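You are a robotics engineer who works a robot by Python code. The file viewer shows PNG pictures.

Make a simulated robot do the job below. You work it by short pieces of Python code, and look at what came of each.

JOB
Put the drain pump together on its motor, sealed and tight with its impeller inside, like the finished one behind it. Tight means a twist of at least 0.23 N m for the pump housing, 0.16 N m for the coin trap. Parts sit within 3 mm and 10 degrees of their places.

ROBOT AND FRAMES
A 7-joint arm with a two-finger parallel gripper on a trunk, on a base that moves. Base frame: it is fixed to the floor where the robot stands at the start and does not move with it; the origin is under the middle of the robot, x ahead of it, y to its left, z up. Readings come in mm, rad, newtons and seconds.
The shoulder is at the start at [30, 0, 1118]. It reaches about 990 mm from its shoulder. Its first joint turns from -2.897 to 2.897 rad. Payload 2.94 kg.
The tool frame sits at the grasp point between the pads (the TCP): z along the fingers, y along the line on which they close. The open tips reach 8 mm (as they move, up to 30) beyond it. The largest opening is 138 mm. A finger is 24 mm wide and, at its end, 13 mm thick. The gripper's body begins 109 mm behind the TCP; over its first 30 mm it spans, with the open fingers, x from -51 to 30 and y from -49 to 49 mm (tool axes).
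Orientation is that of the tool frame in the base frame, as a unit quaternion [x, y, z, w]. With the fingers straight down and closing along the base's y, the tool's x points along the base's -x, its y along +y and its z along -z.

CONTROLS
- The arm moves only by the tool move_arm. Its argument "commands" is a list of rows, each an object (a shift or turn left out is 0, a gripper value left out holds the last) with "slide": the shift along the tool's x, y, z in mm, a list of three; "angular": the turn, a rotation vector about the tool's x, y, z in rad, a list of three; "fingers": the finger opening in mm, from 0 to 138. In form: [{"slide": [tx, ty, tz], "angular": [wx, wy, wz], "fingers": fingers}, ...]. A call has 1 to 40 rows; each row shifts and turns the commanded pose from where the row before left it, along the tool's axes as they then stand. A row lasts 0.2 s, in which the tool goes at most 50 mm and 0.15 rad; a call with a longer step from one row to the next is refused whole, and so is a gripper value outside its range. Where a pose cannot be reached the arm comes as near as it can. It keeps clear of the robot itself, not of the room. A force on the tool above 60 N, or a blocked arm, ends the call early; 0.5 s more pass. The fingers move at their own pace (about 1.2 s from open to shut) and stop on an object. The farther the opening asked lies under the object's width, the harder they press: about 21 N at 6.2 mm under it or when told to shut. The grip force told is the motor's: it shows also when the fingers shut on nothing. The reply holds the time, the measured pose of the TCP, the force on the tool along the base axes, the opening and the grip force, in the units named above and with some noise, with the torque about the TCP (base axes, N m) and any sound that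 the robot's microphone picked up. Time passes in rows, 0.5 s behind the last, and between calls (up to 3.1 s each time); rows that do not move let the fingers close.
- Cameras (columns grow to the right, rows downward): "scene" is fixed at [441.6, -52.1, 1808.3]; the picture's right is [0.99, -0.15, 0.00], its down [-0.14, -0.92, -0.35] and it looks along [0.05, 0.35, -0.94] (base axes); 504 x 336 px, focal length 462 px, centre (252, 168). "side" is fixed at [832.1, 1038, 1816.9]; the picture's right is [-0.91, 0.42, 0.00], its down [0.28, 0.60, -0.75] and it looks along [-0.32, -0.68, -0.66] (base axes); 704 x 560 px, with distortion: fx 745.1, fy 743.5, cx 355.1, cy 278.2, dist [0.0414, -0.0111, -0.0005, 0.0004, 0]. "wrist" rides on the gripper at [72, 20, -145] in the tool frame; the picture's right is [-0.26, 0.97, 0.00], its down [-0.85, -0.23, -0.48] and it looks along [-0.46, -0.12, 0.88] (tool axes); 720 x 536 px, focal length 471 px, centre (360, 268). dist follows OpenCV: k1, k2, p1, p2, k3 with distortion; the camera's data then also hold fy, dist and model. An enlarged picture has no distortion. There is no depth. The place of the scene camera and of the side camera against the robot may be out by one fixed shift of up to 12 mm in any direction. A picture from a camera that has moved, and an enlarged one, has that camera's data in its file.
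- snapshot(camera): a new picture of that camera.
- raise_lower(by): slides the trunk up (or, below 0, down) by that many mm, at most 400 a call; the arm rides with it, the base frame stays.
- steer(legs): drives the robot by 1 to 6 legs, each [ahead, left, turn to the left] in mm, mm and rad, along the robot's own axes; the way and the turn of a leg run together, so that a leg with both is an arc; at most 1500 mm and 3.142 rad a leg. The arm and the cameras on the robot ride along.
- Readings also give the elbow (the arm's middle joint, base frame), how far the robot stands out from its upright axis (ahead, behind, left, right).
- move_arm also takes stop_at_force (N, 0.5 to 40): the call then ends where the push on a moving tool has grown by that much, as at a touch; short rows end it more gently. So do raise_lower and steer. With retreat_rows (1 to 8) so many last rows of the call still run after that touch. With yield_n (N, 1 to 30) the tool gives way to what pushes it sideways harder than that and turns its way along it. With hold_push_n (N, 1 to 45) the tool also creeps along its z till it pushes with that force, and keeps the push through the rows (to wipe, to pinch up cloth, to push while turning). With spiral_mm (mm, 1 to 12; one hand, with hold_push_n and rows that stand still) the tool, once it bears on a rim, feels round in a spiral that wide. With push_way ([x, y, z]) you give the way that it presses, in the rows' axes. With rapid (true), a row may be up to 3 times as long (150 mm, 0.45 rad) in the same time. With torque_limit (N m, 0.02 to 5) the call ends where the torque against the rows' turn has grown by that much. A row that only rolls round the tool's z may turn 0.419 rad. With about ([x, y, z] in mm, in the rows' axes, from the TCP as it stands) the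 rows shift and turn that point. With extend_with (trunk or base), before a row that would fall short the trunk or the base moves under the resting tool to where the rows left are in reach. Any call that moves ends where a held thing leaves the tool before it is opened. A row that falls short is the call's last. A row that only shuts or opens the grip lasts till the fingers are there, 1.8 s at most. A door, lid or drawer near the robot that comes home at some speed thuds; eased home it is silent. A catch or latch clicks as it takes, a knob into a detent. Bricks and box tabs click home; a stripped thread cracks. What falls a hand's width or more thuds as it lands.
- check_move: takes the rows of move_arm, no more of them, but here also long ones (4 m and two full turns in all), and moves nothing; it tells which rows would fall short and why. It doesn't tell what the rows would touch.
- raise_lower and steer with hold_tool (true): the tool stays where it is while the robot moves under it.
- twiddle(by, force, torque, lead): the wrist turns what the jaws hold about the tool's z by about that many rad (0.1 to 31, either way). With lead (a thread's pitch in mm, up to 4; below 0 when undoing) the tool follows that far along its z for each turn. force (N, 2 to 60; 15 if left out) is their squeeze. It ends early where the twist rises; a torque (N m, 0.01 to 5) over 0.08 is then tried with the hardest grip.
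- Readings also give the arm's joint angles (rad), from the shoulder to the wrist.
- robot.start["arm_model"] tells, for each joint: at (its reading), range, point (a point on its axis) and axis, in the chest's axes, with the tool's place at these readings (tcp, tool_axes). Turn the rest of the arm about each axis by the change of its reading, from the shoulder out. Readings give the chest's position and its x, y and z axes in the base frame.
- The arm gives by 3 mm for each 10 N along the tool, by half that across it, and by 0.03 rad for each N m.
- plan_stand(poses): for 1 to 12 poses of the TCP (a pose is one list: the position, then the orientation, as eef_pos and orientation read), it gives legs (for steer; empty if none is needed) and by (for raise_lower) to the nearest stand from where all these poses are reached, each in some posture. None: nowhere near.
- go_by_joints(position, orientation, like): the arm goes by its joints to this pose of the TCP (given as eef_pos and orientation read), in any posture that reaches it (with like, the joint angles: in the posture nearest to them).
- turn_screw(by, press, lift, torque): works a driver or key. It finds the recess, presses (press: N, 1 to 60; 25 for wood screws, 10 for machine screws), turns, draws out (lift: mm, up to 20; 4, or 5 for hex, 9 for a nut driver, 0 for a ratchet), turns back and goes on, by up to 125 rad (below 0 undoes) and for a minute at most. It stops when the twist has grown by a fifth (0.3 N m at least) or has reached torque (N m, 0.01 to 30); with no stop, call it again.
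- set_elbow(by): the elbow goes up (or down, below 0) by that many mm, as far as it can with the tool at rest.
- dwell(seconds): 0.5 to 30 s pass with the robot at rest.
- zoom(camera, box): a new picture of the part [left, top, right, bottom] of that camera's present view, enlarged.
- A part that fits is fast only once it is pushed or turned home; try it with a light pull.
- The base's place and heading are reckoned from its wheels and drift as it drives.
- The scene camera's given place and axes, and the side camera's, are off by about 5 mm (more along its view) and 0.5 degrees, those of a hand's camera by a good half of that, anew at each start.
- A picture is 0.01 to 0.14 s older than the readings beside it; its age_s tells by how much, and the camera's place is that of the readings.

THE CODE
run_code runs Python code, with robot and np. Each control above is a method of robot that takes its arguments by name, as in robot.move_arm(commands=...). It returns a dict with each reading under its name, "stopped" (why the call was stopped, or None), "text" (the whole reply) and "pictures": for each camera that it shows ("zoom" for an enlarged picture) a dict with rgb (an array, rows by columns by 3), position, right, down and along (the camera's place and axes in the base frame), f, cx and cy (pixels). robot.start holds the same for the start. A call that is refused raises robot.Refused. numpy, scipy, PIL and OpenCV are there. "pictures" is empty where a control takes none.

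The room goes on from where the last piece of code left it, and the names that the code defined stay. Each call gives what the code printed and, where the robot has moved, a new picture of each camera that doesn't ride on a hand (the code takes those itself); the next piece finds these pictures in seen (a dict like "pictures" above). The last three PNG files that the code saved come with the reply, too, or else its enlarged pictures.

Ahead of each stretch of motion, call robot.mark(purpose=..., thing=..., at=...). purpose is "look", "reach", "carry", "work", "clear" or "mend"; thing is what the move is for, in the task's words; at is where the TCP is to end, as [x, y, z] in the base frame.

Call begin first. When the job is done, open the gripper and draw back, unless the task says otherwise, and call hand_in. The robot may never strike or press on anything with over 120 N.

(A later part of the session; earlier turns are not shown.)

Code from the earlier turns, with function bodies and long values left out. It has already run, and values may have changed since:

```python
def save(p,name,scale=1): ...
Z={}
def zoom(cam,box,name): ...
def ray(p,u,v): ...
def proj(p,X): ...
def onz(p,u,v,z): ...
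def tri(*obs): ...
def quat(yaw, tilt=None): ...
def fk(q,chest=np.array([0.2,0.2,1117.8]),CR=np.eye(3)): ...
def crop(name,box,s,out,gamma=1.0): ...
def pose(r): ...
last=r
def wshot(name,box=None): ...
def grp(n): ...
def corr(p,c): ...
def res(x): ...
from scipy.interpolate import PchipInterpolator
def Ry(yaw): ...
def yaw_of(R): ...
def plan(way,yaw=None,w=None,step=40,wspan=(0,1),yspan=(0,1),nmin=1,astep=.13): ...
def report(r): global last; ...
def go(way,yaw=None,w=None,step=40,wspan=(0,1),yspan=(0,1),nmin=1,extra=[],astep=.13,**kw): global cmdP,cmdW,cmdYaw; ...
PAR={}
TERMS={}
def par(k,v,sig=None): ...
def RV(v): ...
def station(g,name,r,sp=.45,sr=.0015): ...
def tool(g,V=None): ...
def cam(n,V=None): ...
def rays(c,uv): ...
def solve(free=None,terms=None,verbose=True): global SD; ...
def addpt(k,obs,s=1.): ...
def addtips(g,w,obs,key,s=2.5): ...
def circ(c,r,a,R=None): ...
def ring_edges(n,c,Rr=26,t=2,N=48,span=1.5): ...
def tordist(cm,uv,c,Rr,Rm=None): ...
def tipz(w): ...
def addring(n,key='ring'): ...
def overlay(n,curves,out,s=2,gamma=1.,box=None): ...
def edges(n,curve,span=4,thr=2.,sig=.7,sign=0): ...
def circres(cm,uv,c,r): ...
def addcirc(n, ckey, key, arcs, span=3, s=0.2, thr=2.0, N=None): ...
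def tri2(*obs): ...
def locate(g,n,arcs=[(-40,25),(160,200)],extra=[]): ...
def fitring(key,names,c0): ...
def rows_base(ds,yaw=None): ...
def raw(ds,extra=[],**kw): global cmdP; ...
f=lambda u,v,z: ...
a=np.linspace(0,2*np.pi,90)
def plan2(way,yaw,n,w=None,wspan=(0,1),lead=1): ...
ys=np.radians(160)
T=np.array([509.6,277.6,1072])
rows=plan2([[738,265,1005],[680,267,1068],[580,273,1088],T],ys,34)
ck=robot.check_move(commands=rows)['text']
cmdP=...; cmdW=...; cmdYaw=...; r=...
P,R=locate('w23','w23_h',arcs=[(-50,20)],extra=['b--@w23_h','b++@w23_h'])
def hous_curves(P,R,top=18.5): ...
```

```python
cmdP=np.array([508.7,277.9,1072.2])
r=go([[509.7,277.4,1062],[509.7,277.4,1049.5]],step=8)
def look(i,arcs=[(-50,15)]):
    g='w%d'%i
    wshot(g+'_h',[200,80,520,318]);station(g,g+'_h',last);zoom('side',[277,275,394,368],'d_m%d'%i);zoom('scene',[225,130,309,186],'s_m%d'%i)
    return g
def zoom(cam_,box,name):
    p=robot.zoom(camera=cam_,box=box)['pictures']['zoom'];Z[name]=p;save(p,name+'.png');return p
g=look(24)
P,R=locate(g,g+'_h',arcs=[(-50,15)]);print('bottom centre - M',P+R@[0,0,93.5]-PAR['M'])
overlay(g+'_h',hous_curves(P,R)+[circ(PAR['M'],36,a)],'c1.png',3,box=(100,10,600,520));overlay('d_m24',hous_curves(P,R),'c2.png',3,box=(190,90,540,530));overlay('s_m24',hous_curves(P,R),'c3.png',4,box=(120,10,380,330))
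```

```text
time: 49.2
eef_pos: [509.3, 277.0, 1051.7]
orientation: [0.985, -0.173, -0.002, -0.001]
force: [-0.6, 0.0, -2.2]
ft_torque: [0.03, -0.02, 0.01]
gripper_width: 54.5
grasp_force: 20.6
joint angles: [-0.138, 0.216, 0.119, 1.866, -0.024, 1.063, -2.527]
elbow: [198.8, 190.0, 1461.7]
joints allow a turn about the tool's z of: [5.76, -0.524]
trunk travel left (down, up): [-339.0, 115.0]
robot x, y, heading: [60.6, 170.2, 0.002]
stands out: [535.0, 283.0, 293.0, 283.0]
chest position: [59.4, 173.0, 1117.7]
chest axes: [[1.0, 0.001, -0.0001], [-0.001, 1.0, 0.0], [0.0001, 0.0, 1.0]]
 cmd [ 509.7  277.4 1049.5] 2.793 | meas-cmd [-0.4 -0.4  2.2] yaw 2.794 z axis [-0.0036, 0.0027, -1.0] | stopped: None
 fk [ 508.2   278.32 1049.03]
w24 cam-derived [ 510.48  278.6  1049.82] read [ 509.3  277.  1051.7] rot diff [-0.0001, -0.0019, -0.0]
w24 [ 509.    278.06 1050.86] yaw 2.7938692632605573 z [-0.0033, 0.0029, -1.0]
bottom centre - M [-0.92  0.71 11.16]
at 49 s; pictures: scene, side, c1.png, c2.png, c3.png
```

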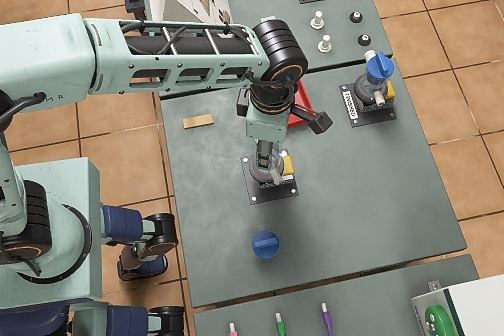

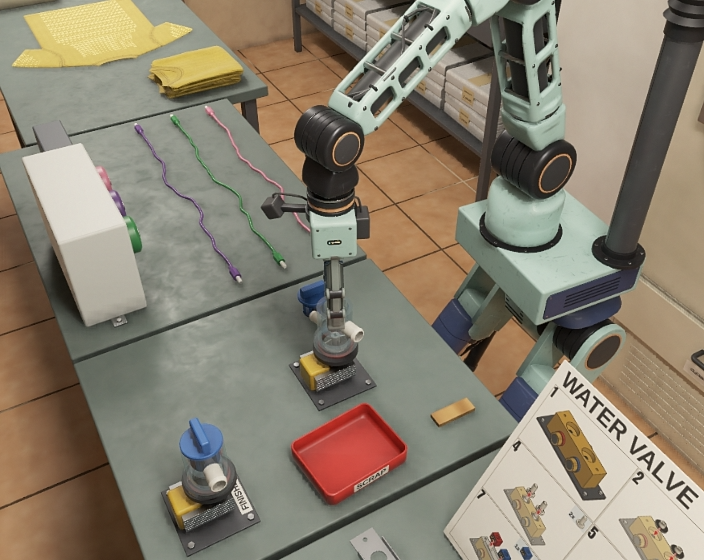

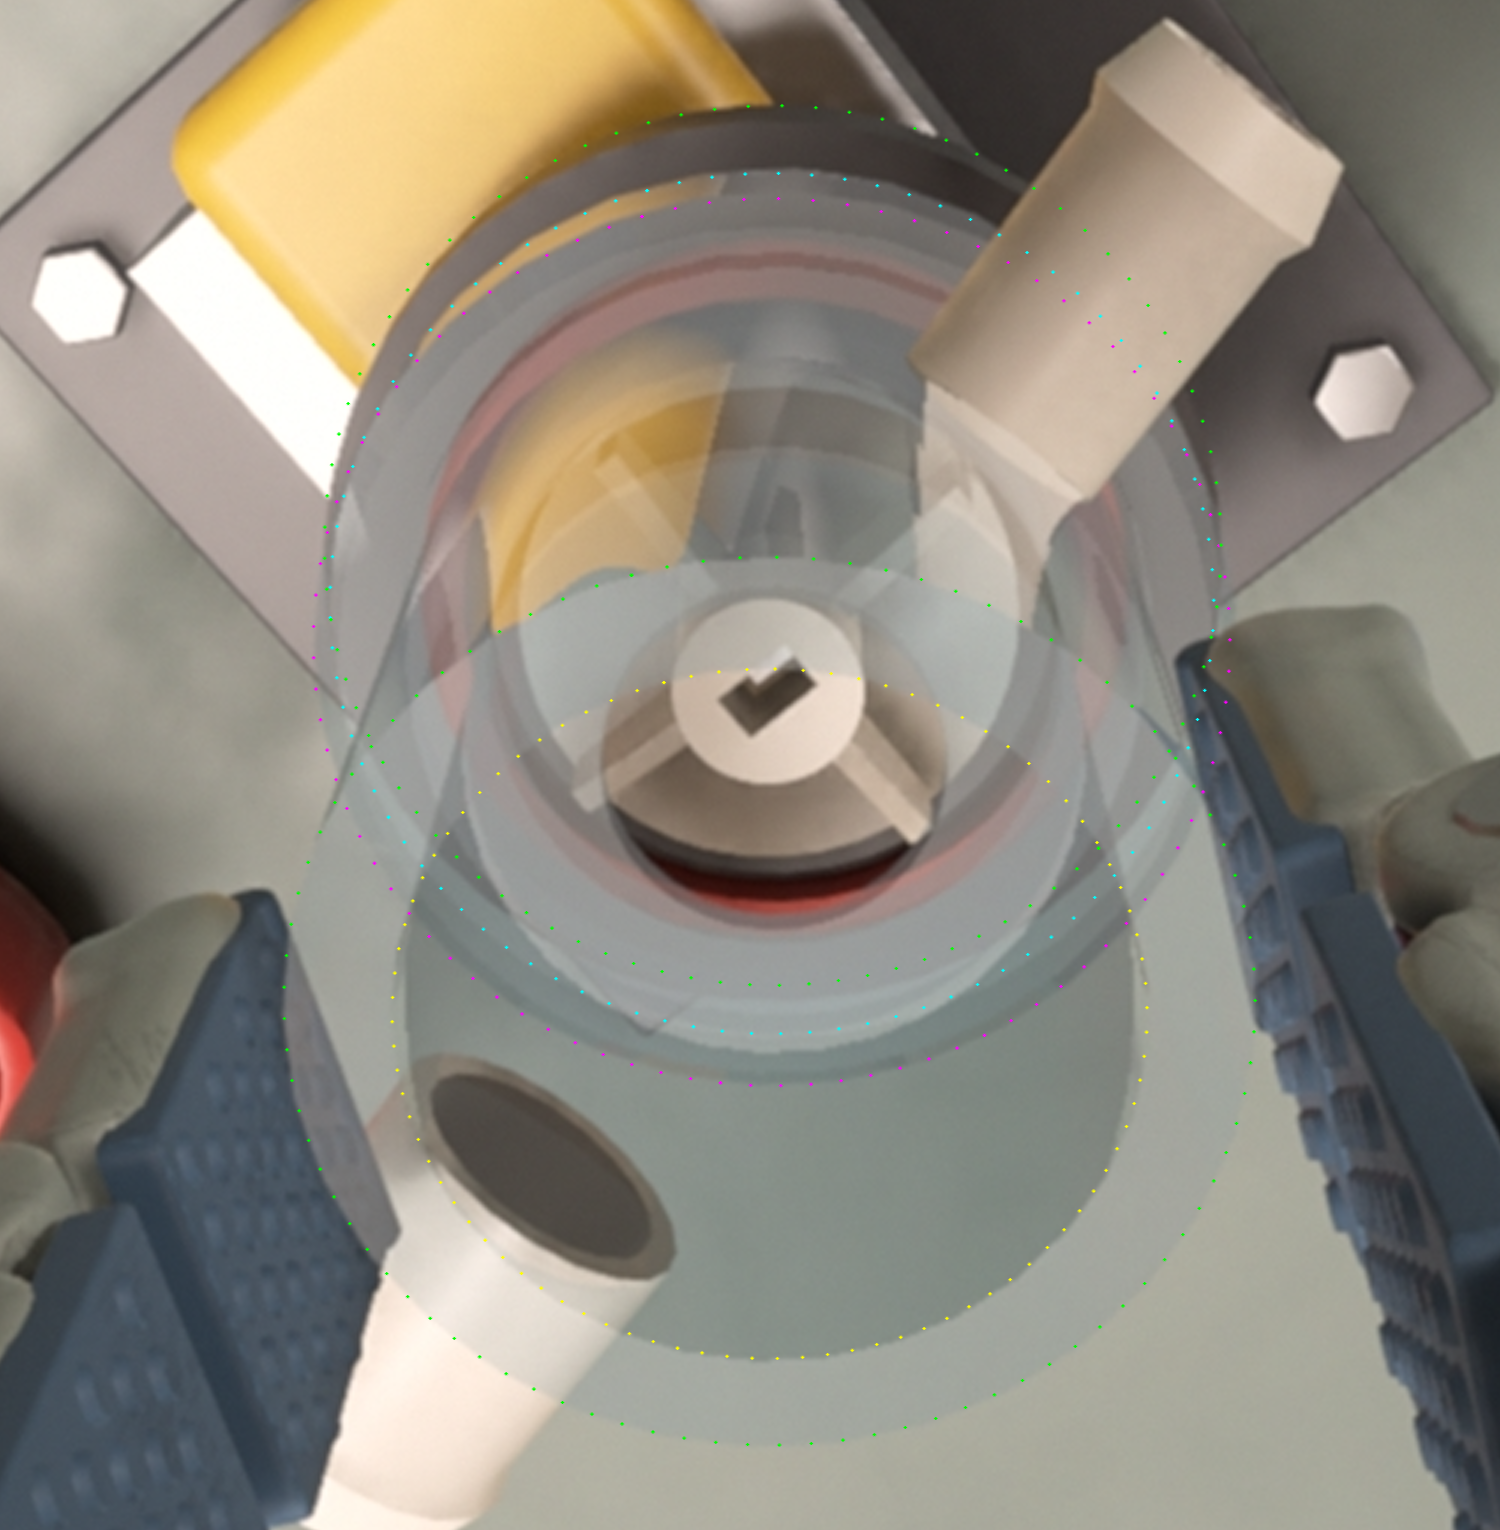

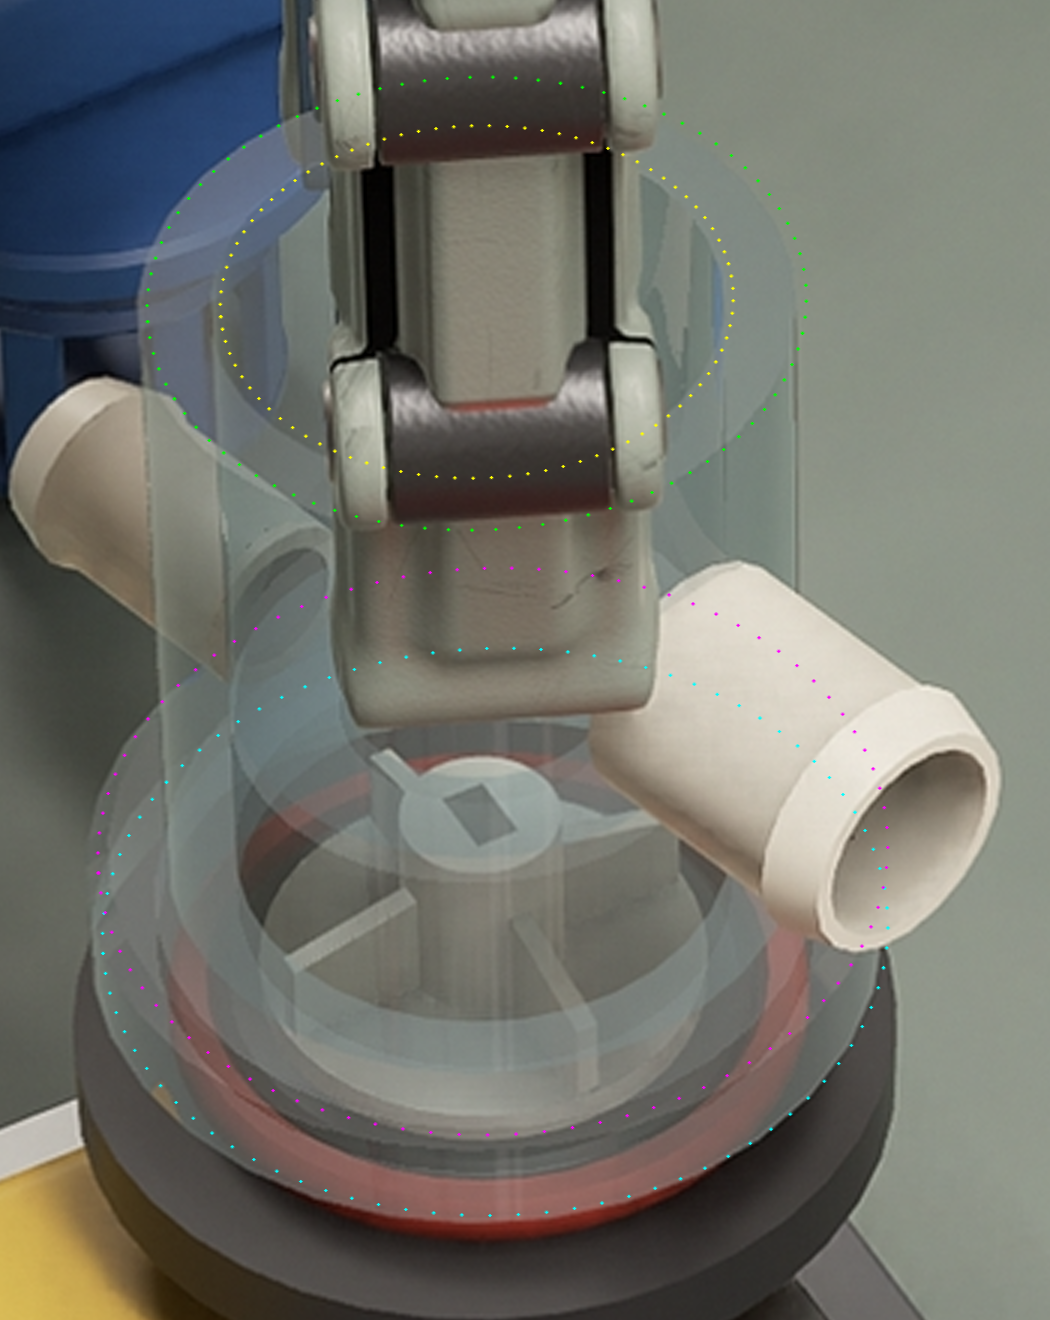

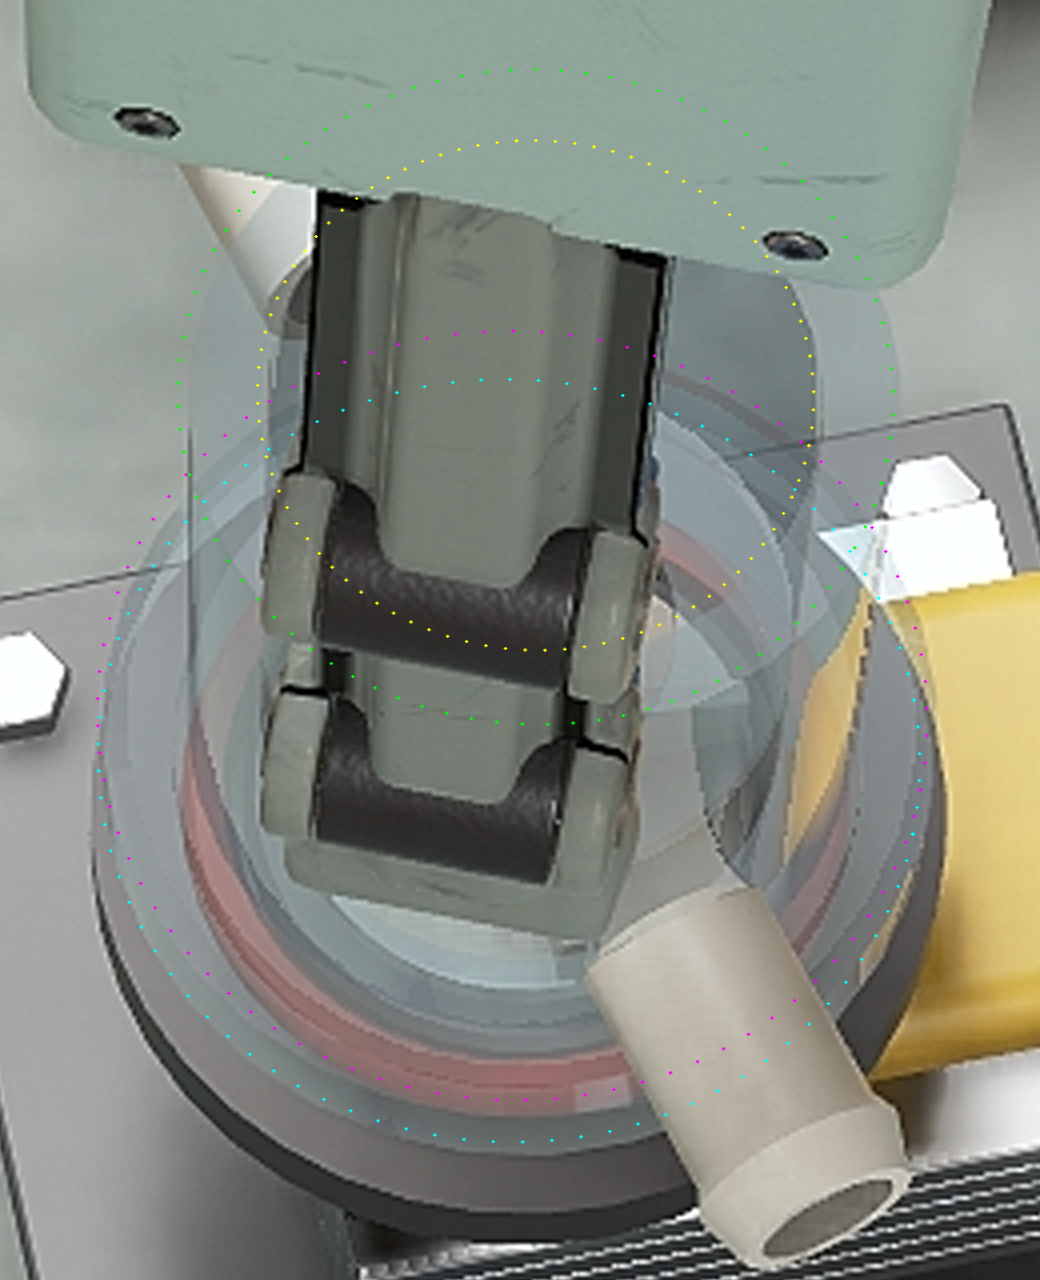

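```python
cmdP=np.array([509.5,277.5,1050.4])
r=raw([[.3,0,-2],[0,0,-2],[0,0,-1.5],[0,0,-1.5],[0,0,-1.5],[0,0,-1.5],[0,0,-1.5],[0,0,-1.5]],stop_at_force=4)
g=look(25);P,R=tool(g);print('bottom centre - M',P+R@[0,0,93.5]-PAR['M'])
```

```text
time: 50.8
eef_pos: [510.9, 276.9, 1042.8]
orientation: [0.985, -0.173, -0.002, -0.002]
force: [0.1, 0.1, 0.3]
ft_torque: [0.03, 0.06, -0.03]
gripper_width: 54.5
grasp_force: 20.2
joint angles: [-0.136, 0.225, 0.119, 1.874, -0.026, 1.047, -2.525]
elbow: [201.4, 192.5, 1463.5]
joints allow a turn about the tool's z of: [5.76, -0.524]
trunk travel left (down, up): [-339.0, 115.0]
robot x, y, heading: [60.6, 170.2, 0.002]
stands out: [535.0, 283.0, 293.0, 283.0]
chest position: [59.4, 173.0, 1117.7]
chest axes: [[1.0, 0.001, 0.0], [-0.001, 1.0, 0.0], [0.0, 0.0, 1.0]]
stopped in row 6: the force on the tool changed by as much as was asked; the commanded pose now lies on the row's line, as far along as the tool got
 cmd [ 510.9  276.9 1042.8] 2.793 | meas-cmd [0. 0. 0.] yaw 2.794 z axis [-0.0032, 0.0046, -1.0] | stopped: stopped in row 6: the force on the tool changed by as much as was asked; the commanded pose now lies on the row's line, as far along as the tool got
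 fk [ 508.87  277.31 1042.64]
w25 cam-derived [ 510.46  279.02 1043.51] read [ 510.9  276.9 1042.8] rot diff [-0.0011, 0.0008, -0.0028]
bottom centre - M [0.73 0.72 3.45]
at 51 s; pictures: scene, side, w25_h.png, d_m25.png, s_m25.png
```

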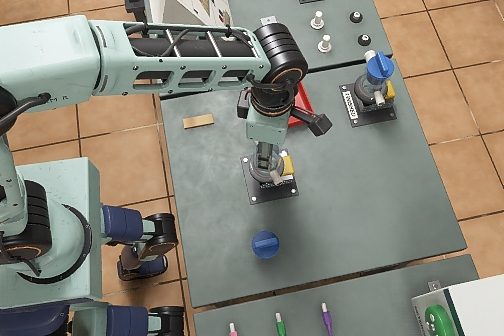

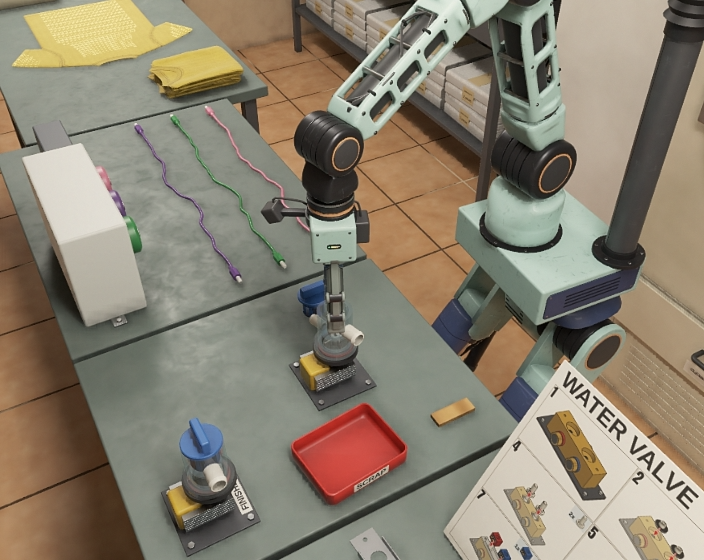

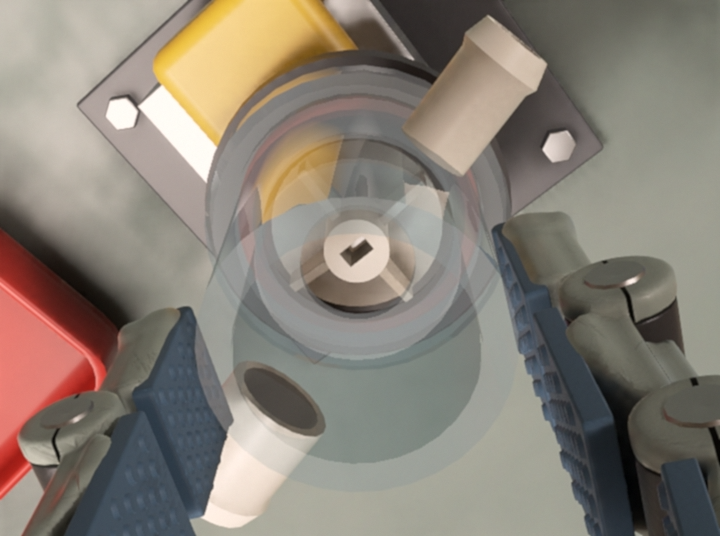

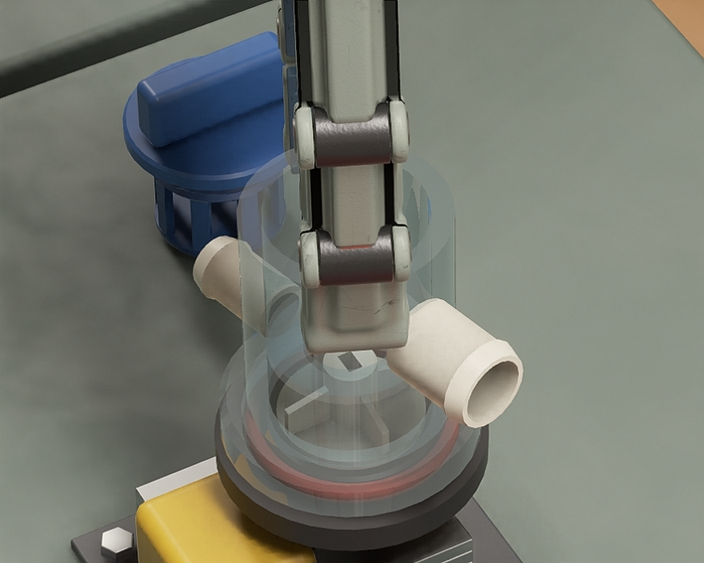

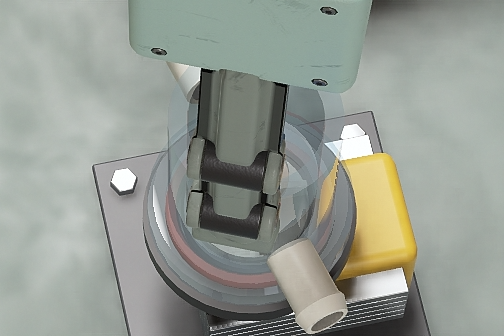

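```python
def fith(i,z0,show=False):
    names=['d_m%d'%i,'s_m%d'%i];par('Hc',[*PAR['M'][:2],z0]);par('Ho',[0,27.48]);par('Hi',[0,21.42]);par('Hb',[-75,34.4]);tt=[]
    for sp in(3,2,1.5):
        for n in names:
            addcirc(n,'Hc','Ho',[(-180,171)],span=sp,thr=.8);addcirc(n,'Hc','Hi',[(-180,171)],span=sp,thr=.8);addcirc(n,'Hc','Hb',[(-60,60)],span=sp,thr=1.5)
        tt=[k+'@'+n for k in('Ho','Hi','Hb') for n in names];solve(['Hc'],tt,verbose=False)
    for t in tt: TERMS.pop(t)
    c=PAR.pop('Hc');[PAR.pop(k) for k in('Ho','Hi','Hb')];print('housing offset from seat',c-PAR['M']-[0,0,75],SD['Hc'])
    if show: overlay(names[0],[circ(c,27.48,a),circ(c,21.42,a),circ(c-[0,0,75],34.4,a),circ(PAR['M'],36,a)],'c1.png',3,.8,box=(170,120,550,560))
    return c
fith(25,1024.4)
def turn(total,step,**kw):
    global cmdYaw,cmdP
    n=int(np.ceil(abs(total)/step-1e-9));y0=cmdYaw
    r=robot.move_arm(commands=[{'angular':[0,0,total/n]}]*n,**kw)
    cmdYaw=y0-total
    if r['stopped']:
        y=yaw_of(pose(r)[1]);mid=y0-total/2;cmdYaw=mid+(y-mid+np.pi)%(2*np.pi)-np.pi
    cmdP=pose(r)[0];report(r);return r
robot.mark(purpose='work',thing='pump housing',at=[509.7,277.5,1039.7])
r=turn(.56,.07,hold_push_n=6,torque_limit=.15)
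g=look(26);c=fith(26,1024,True)
```

```text
housing offset from seat [0.14 0.1  3.22] [0.03 0.04 0.05]
time: 52.8
eef_pos: [510.8, 277.0, 1042.8]
orientation: [0.899, -0.439, -0.001, -0.002]
force: [-3.4, 0.4, 3.1]
ft_torque: [-0.02, 0.06, 0.02]
gripper_width: 54.5
grasp_force: 19.9
joint angles: [-0.19, 0.225, 0.058, 1.876, -0.01, 1.042, -1.981]
elbow: [201.3, 195.4, 1461.6]
joints allow a turn about the tool's z of: [5.934, -1.047]
trunk travel left (down, up): [-339.0, 115.0]
robot x, y, heading: [60.6, 170.2, 0.002]
stands out: [506.0, 283.0, 293.0, 283.0]
chest position: [58.8, 172.9, 1117.7]
chest axes: [[1.0, 0.001, 0.0007], [-0.001, 1.0, 0.0], [-0.0007, 0.0, 1.0]]
 cmd [ 510.8  277.  1042.8] 2.233 | meas-cmd [0. 0. 0.] yaw 2.233 z axis [-0.0, 0.0045, -1.0] | stopped: None
 fk [ 508.64  277.66 1041.86]
w26 cam-derived [ 509.51  277.7  1042.96] read [ 510.8  277.  1042.8] rot diff [-0.0017, 0.0025, -0.0011]
housing offset from seat [0.19 0.15 2.81] [0.03 0.03 0.04]
at 53 s; pictures: scene, side, d_m26.png, s_m26.png, c1.png
```

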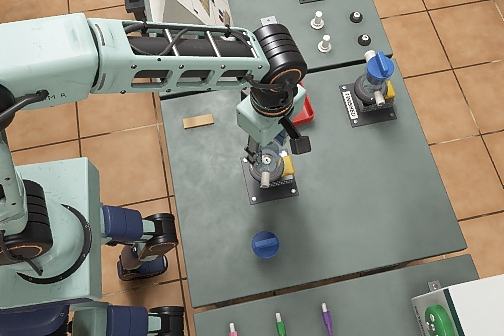

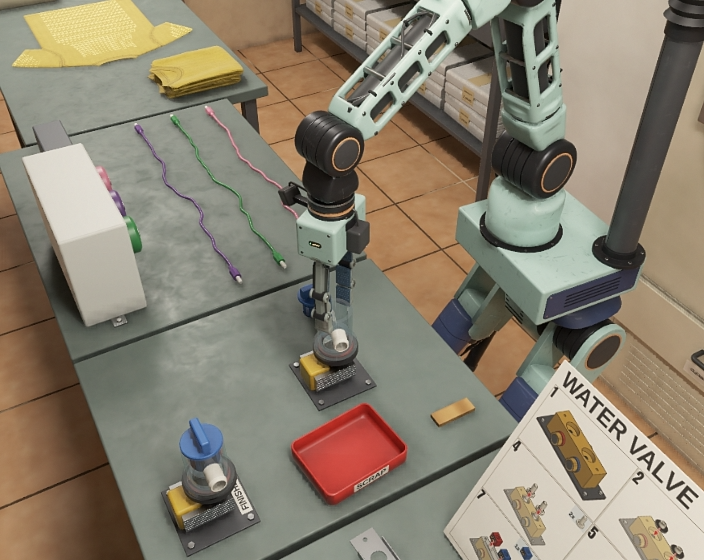

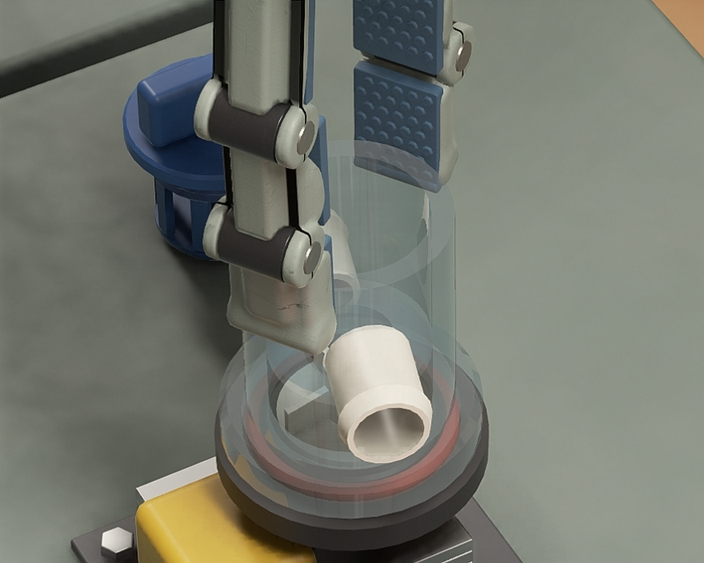

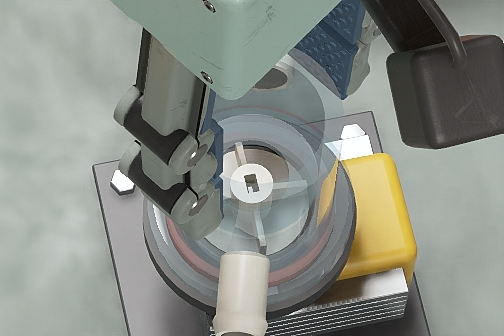

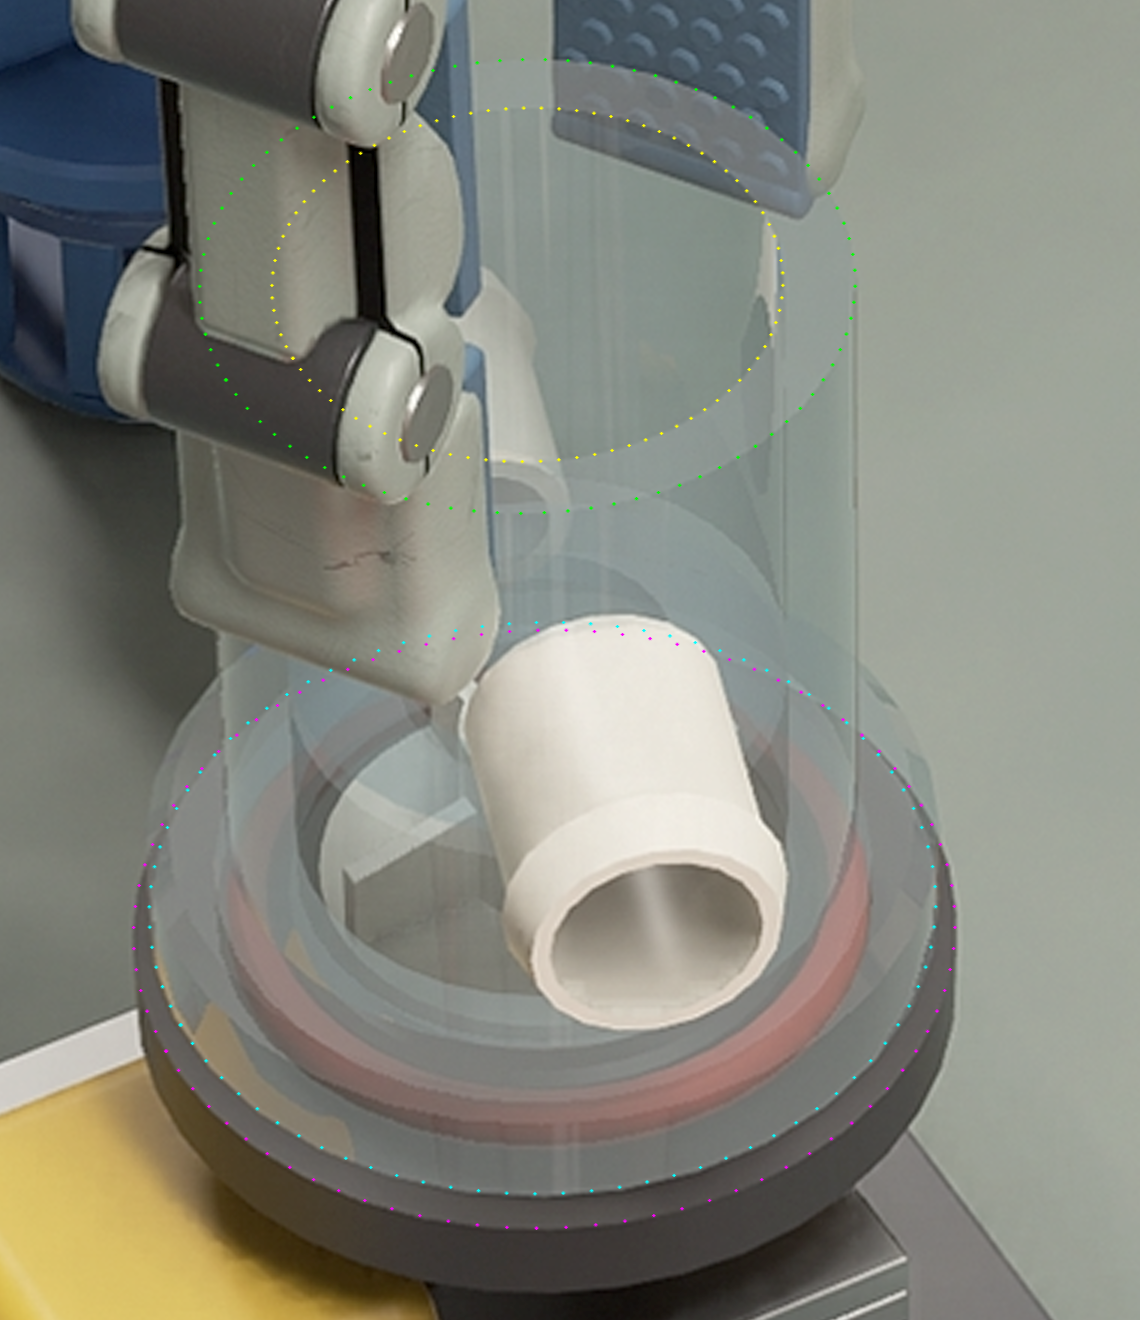

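```python
def turn(total,step,shift=None,**kw):
    global cmdYaw,cmdP
    n=int(np.ceil(abs(total)/step-1e-9));y0=cmdYaw
    rows=[{'angular':[0,0,total/n]} for i in range(n)]
    if shift is not None: rows[0]['slide']=(Ry(y0).T@np.array(shift,float)).tolist()
    r=robot.move_arm(commands=rows,**kw)
    cmdYaw=y0-total
    if r['stopped']:
        y=yaw_of(pose(r)[1]);mid=y0-total/2;cmdYaw=mid+(y-mid+np.pi)%(2*np.pi)-np.pi
    cmdP=pose(r)[0];report(r);return r
r=turn(2.25,.15,shift=[-.5,0,0],hold_push_n=5,torque_limit=.15)
g=look(27);c=fith(27,1022.8,True)
```

```text
time: 56.2
eef_pos: [508.9, 276.9, 1040.5]
orientation: [0.007, 1.0, 0.0, 0.0]
force: [-3.8, 0.3, 3.5]
ft_torque: [-0.02, 0.06, 0.05]
gripper_width: 54.5
grasp_force: 20.2
joint angles: [-0.414, 0.23, -0.195, 1.881, 0.051, 1.035, 0.213]
elbow: [199.4, 211.3, 1464.9]
joints allow a turn about the tool's z of: [3.665, -3.316]
trunk travel left (down, up): [-339.0, 115.0]
robot x, y, heading: [60.6, 170.2, 0.002]
stands out: [500.0, 283.0, 293.0, 283.0]
chest position: [58.8, 172.9, 1117.7]
chest axes: [[1.0, 0.001, 0.0007], [-0.001, 1.0, 0.0], [-0.0007, 0.0, 1.0]]
 cmd [ 508.9  276.9 1040.5] -0.017 | meas-cmd [0. 0. 0.] yaw -0.014 z axis [0.0, 0.0, -1.0] | stopped: None
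 fk [ 508.5   277.57 1039.58]
w27 cam-derived [ 509.46  277.68 1040.92] read [ 508.9  276.9 1040.5] rot diff [-0.001, -0.0014, -0.0023]
housing offset from seat [ 0.   -0.1   1.36] [0.04 0.04 0.06]
at 56 s; pictures: scene, side, d_m27.png, s_m27.png, c1.png
```

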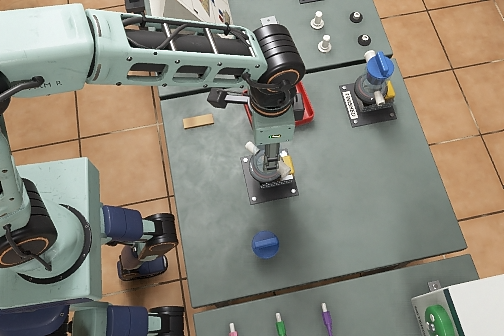

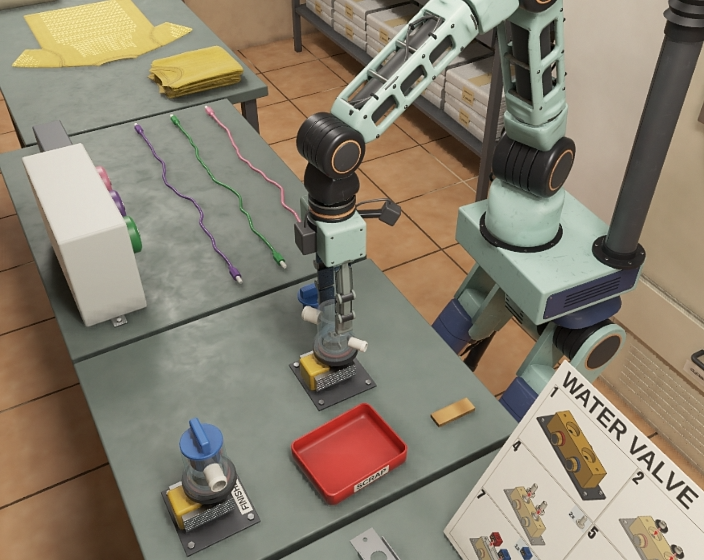

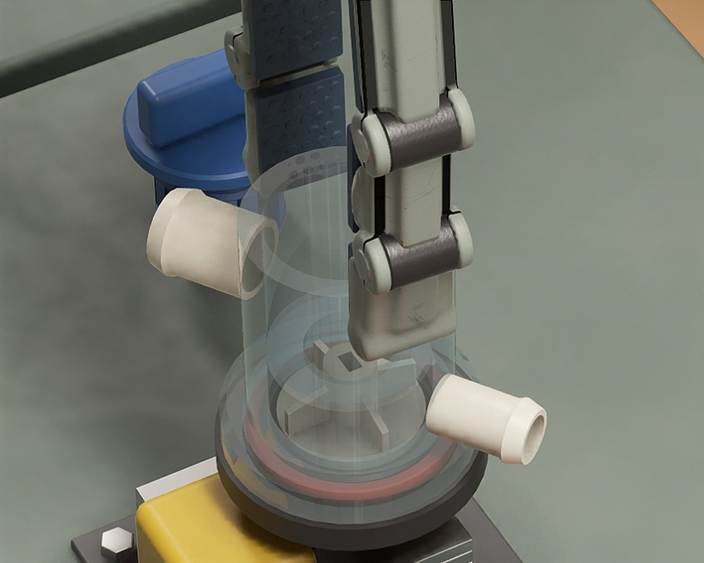

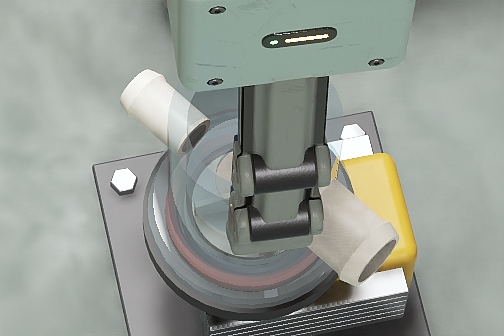

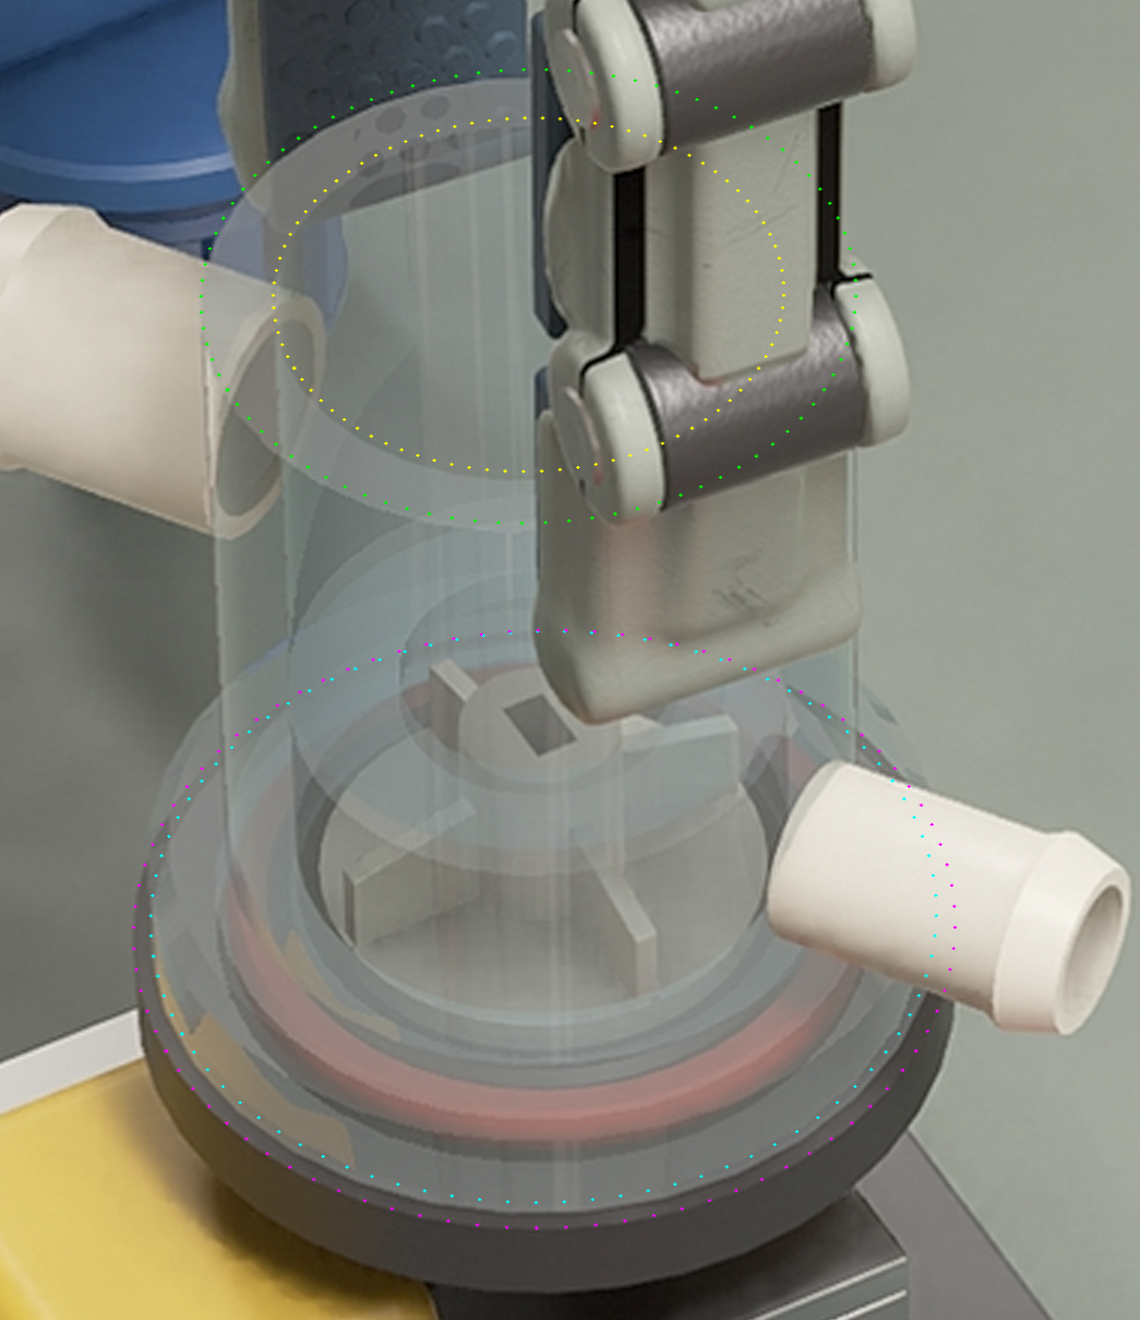

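```python
c=fith(27,1021.5,True);fith(26,1023.7);fith(25,1024.1)
```

```text
housing offset from seat [0.16 0.07 0.53] [0.03 0.04 0.04]
housing offset from seat [0.16 0.16 2.8 ] [0.03 0.03 0.04]
housing offset from seat [0.14 0.12 3.18] [0.03 0.04 0.05]
at 56 s; pictures: c1.png
```

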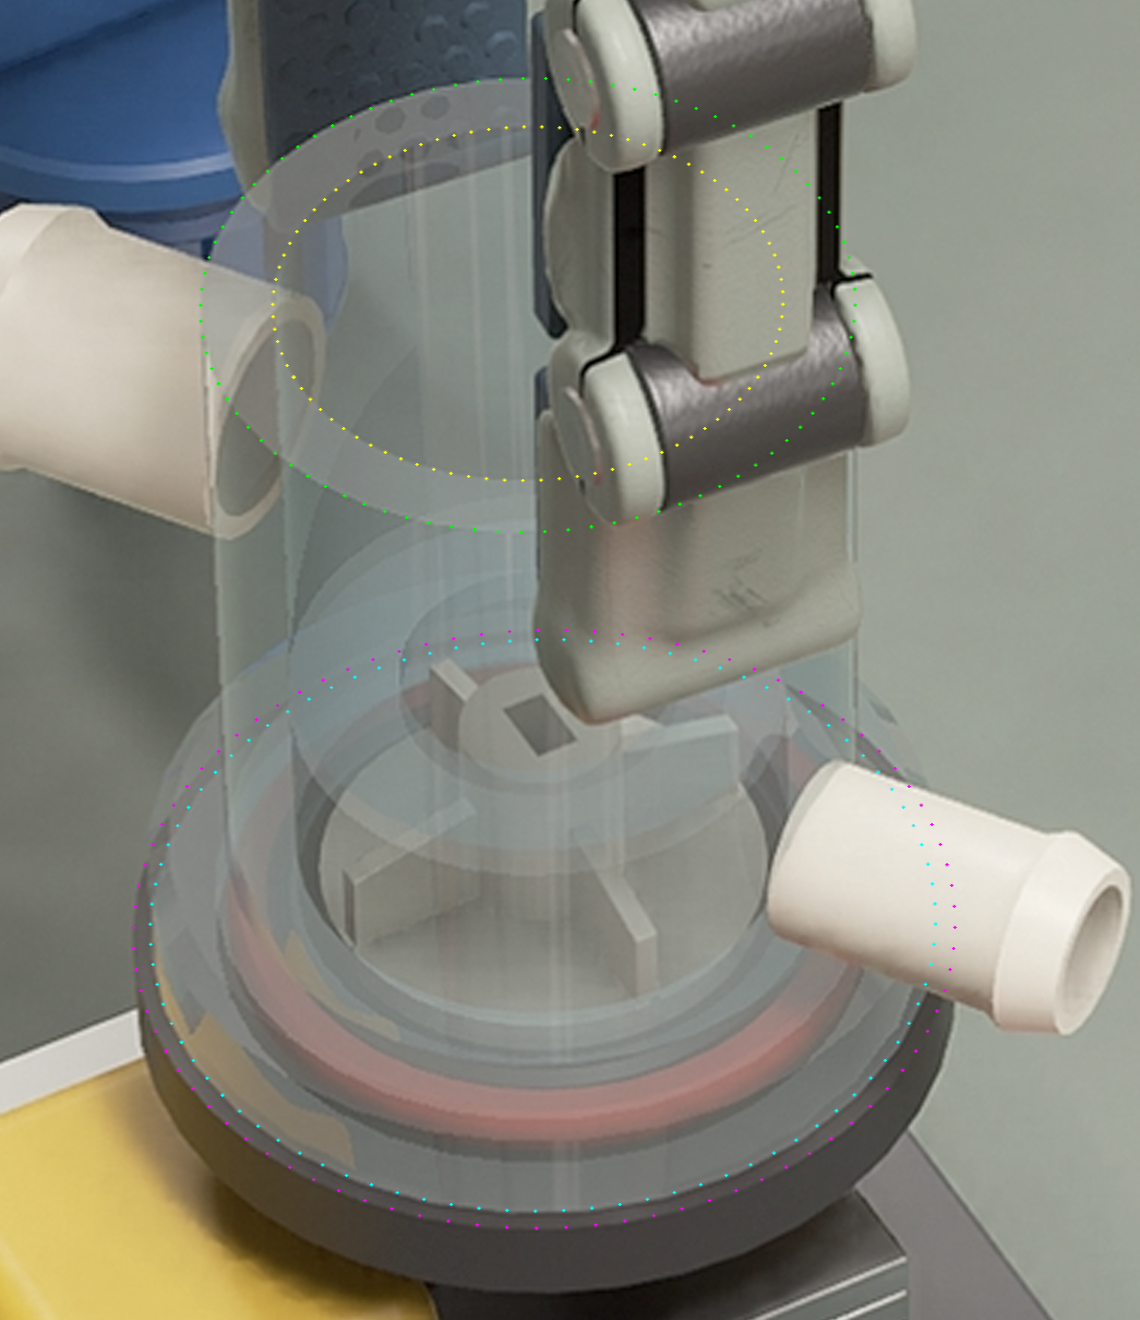

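```python
def turns(steps,shift=None,**kw):
    global cmdYaw,cmdP
    y0=cmdYaw;total=float(np.sum(steps))
    rows=[{'angular':[0,0,float(s)]} for s in steps]
    if shift is not None: rows[0]['slide']=(Ry(y0).T@np.array(shift,float)).tolist()
    r=robot.move_arm(commands=rows,**kw)
    cmdYaw=y0-total
    if r['stopped']:
        y=yaw_of(pose(r)[1]);mid=y0-total/2;cmdYaw=mid+(y-mid+np.pi)%(2*np.pi)-np.pi
    cmdP=pose(r)[0];report(r);return r
r=turns([.06]*4+[.025]*24,shift=[-.5,0,0],hold_push_n=5,torque_limit=.12)
g=look(28);c=fith(28,1021.2,True)
```

```text
time: 62.3
eef_pos: [511.6, 276.2, 1040.5]
orientation: [0.38, 0.925, 0.001, 0.003]
force: [-0.4, -0.3, -0.2]
ft_torque: [0.04, 0.1, -0.15]
gripper_width: 52.9
grasp_force: 18.6
joint angles: [-0.492, 0.232, -0.286, 1.885, 0.075, 1.03, 0.955]
elbow: [196.6, 217.8, 1459.4]
joints allow a turn about the tool's z of: [2.967, -4.014]
trunk travel left (down, up): [-339.0, 115.0]
robot x, y, heading: [60.6, 170.2, 0.002]
stands out: [504.0, 283.0, 293.0, 283.0]
chest position: [59.4, 173.0, 1117.6]
chest axes: [[1.0, 0.001, 0.0], [-0.001, 1.0, 0.0], [0.0, 0.0, 1.0]]
stopped in row 26: the torque grew by the amount asked; the commanded pose is now the measured one
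 cmd [ 511.6  276.2 1040.5] -0.78 | meas-cmd [0. 0. 0.] yaw -0.78 z axis [0.0063, -0.0004, -1.0] | stopped: stopped in row 26: the torque grew by the amount asked; the commanded pose is now the measured one
 fk [ 509.32  277.05 1038.93]
w28 cam-derived [ 509.81  278.38 1038.51] read [ 511.6  276.2 1040.5] rot diff [0.0014, 0.002, 0.0021]
housing offset from seat [ 0.11  0.06 -0.02] [0.03 0.03 0.04]
at 62 s; pictures: scene, side, d_m28.png, s_m28.png, c1.png
```

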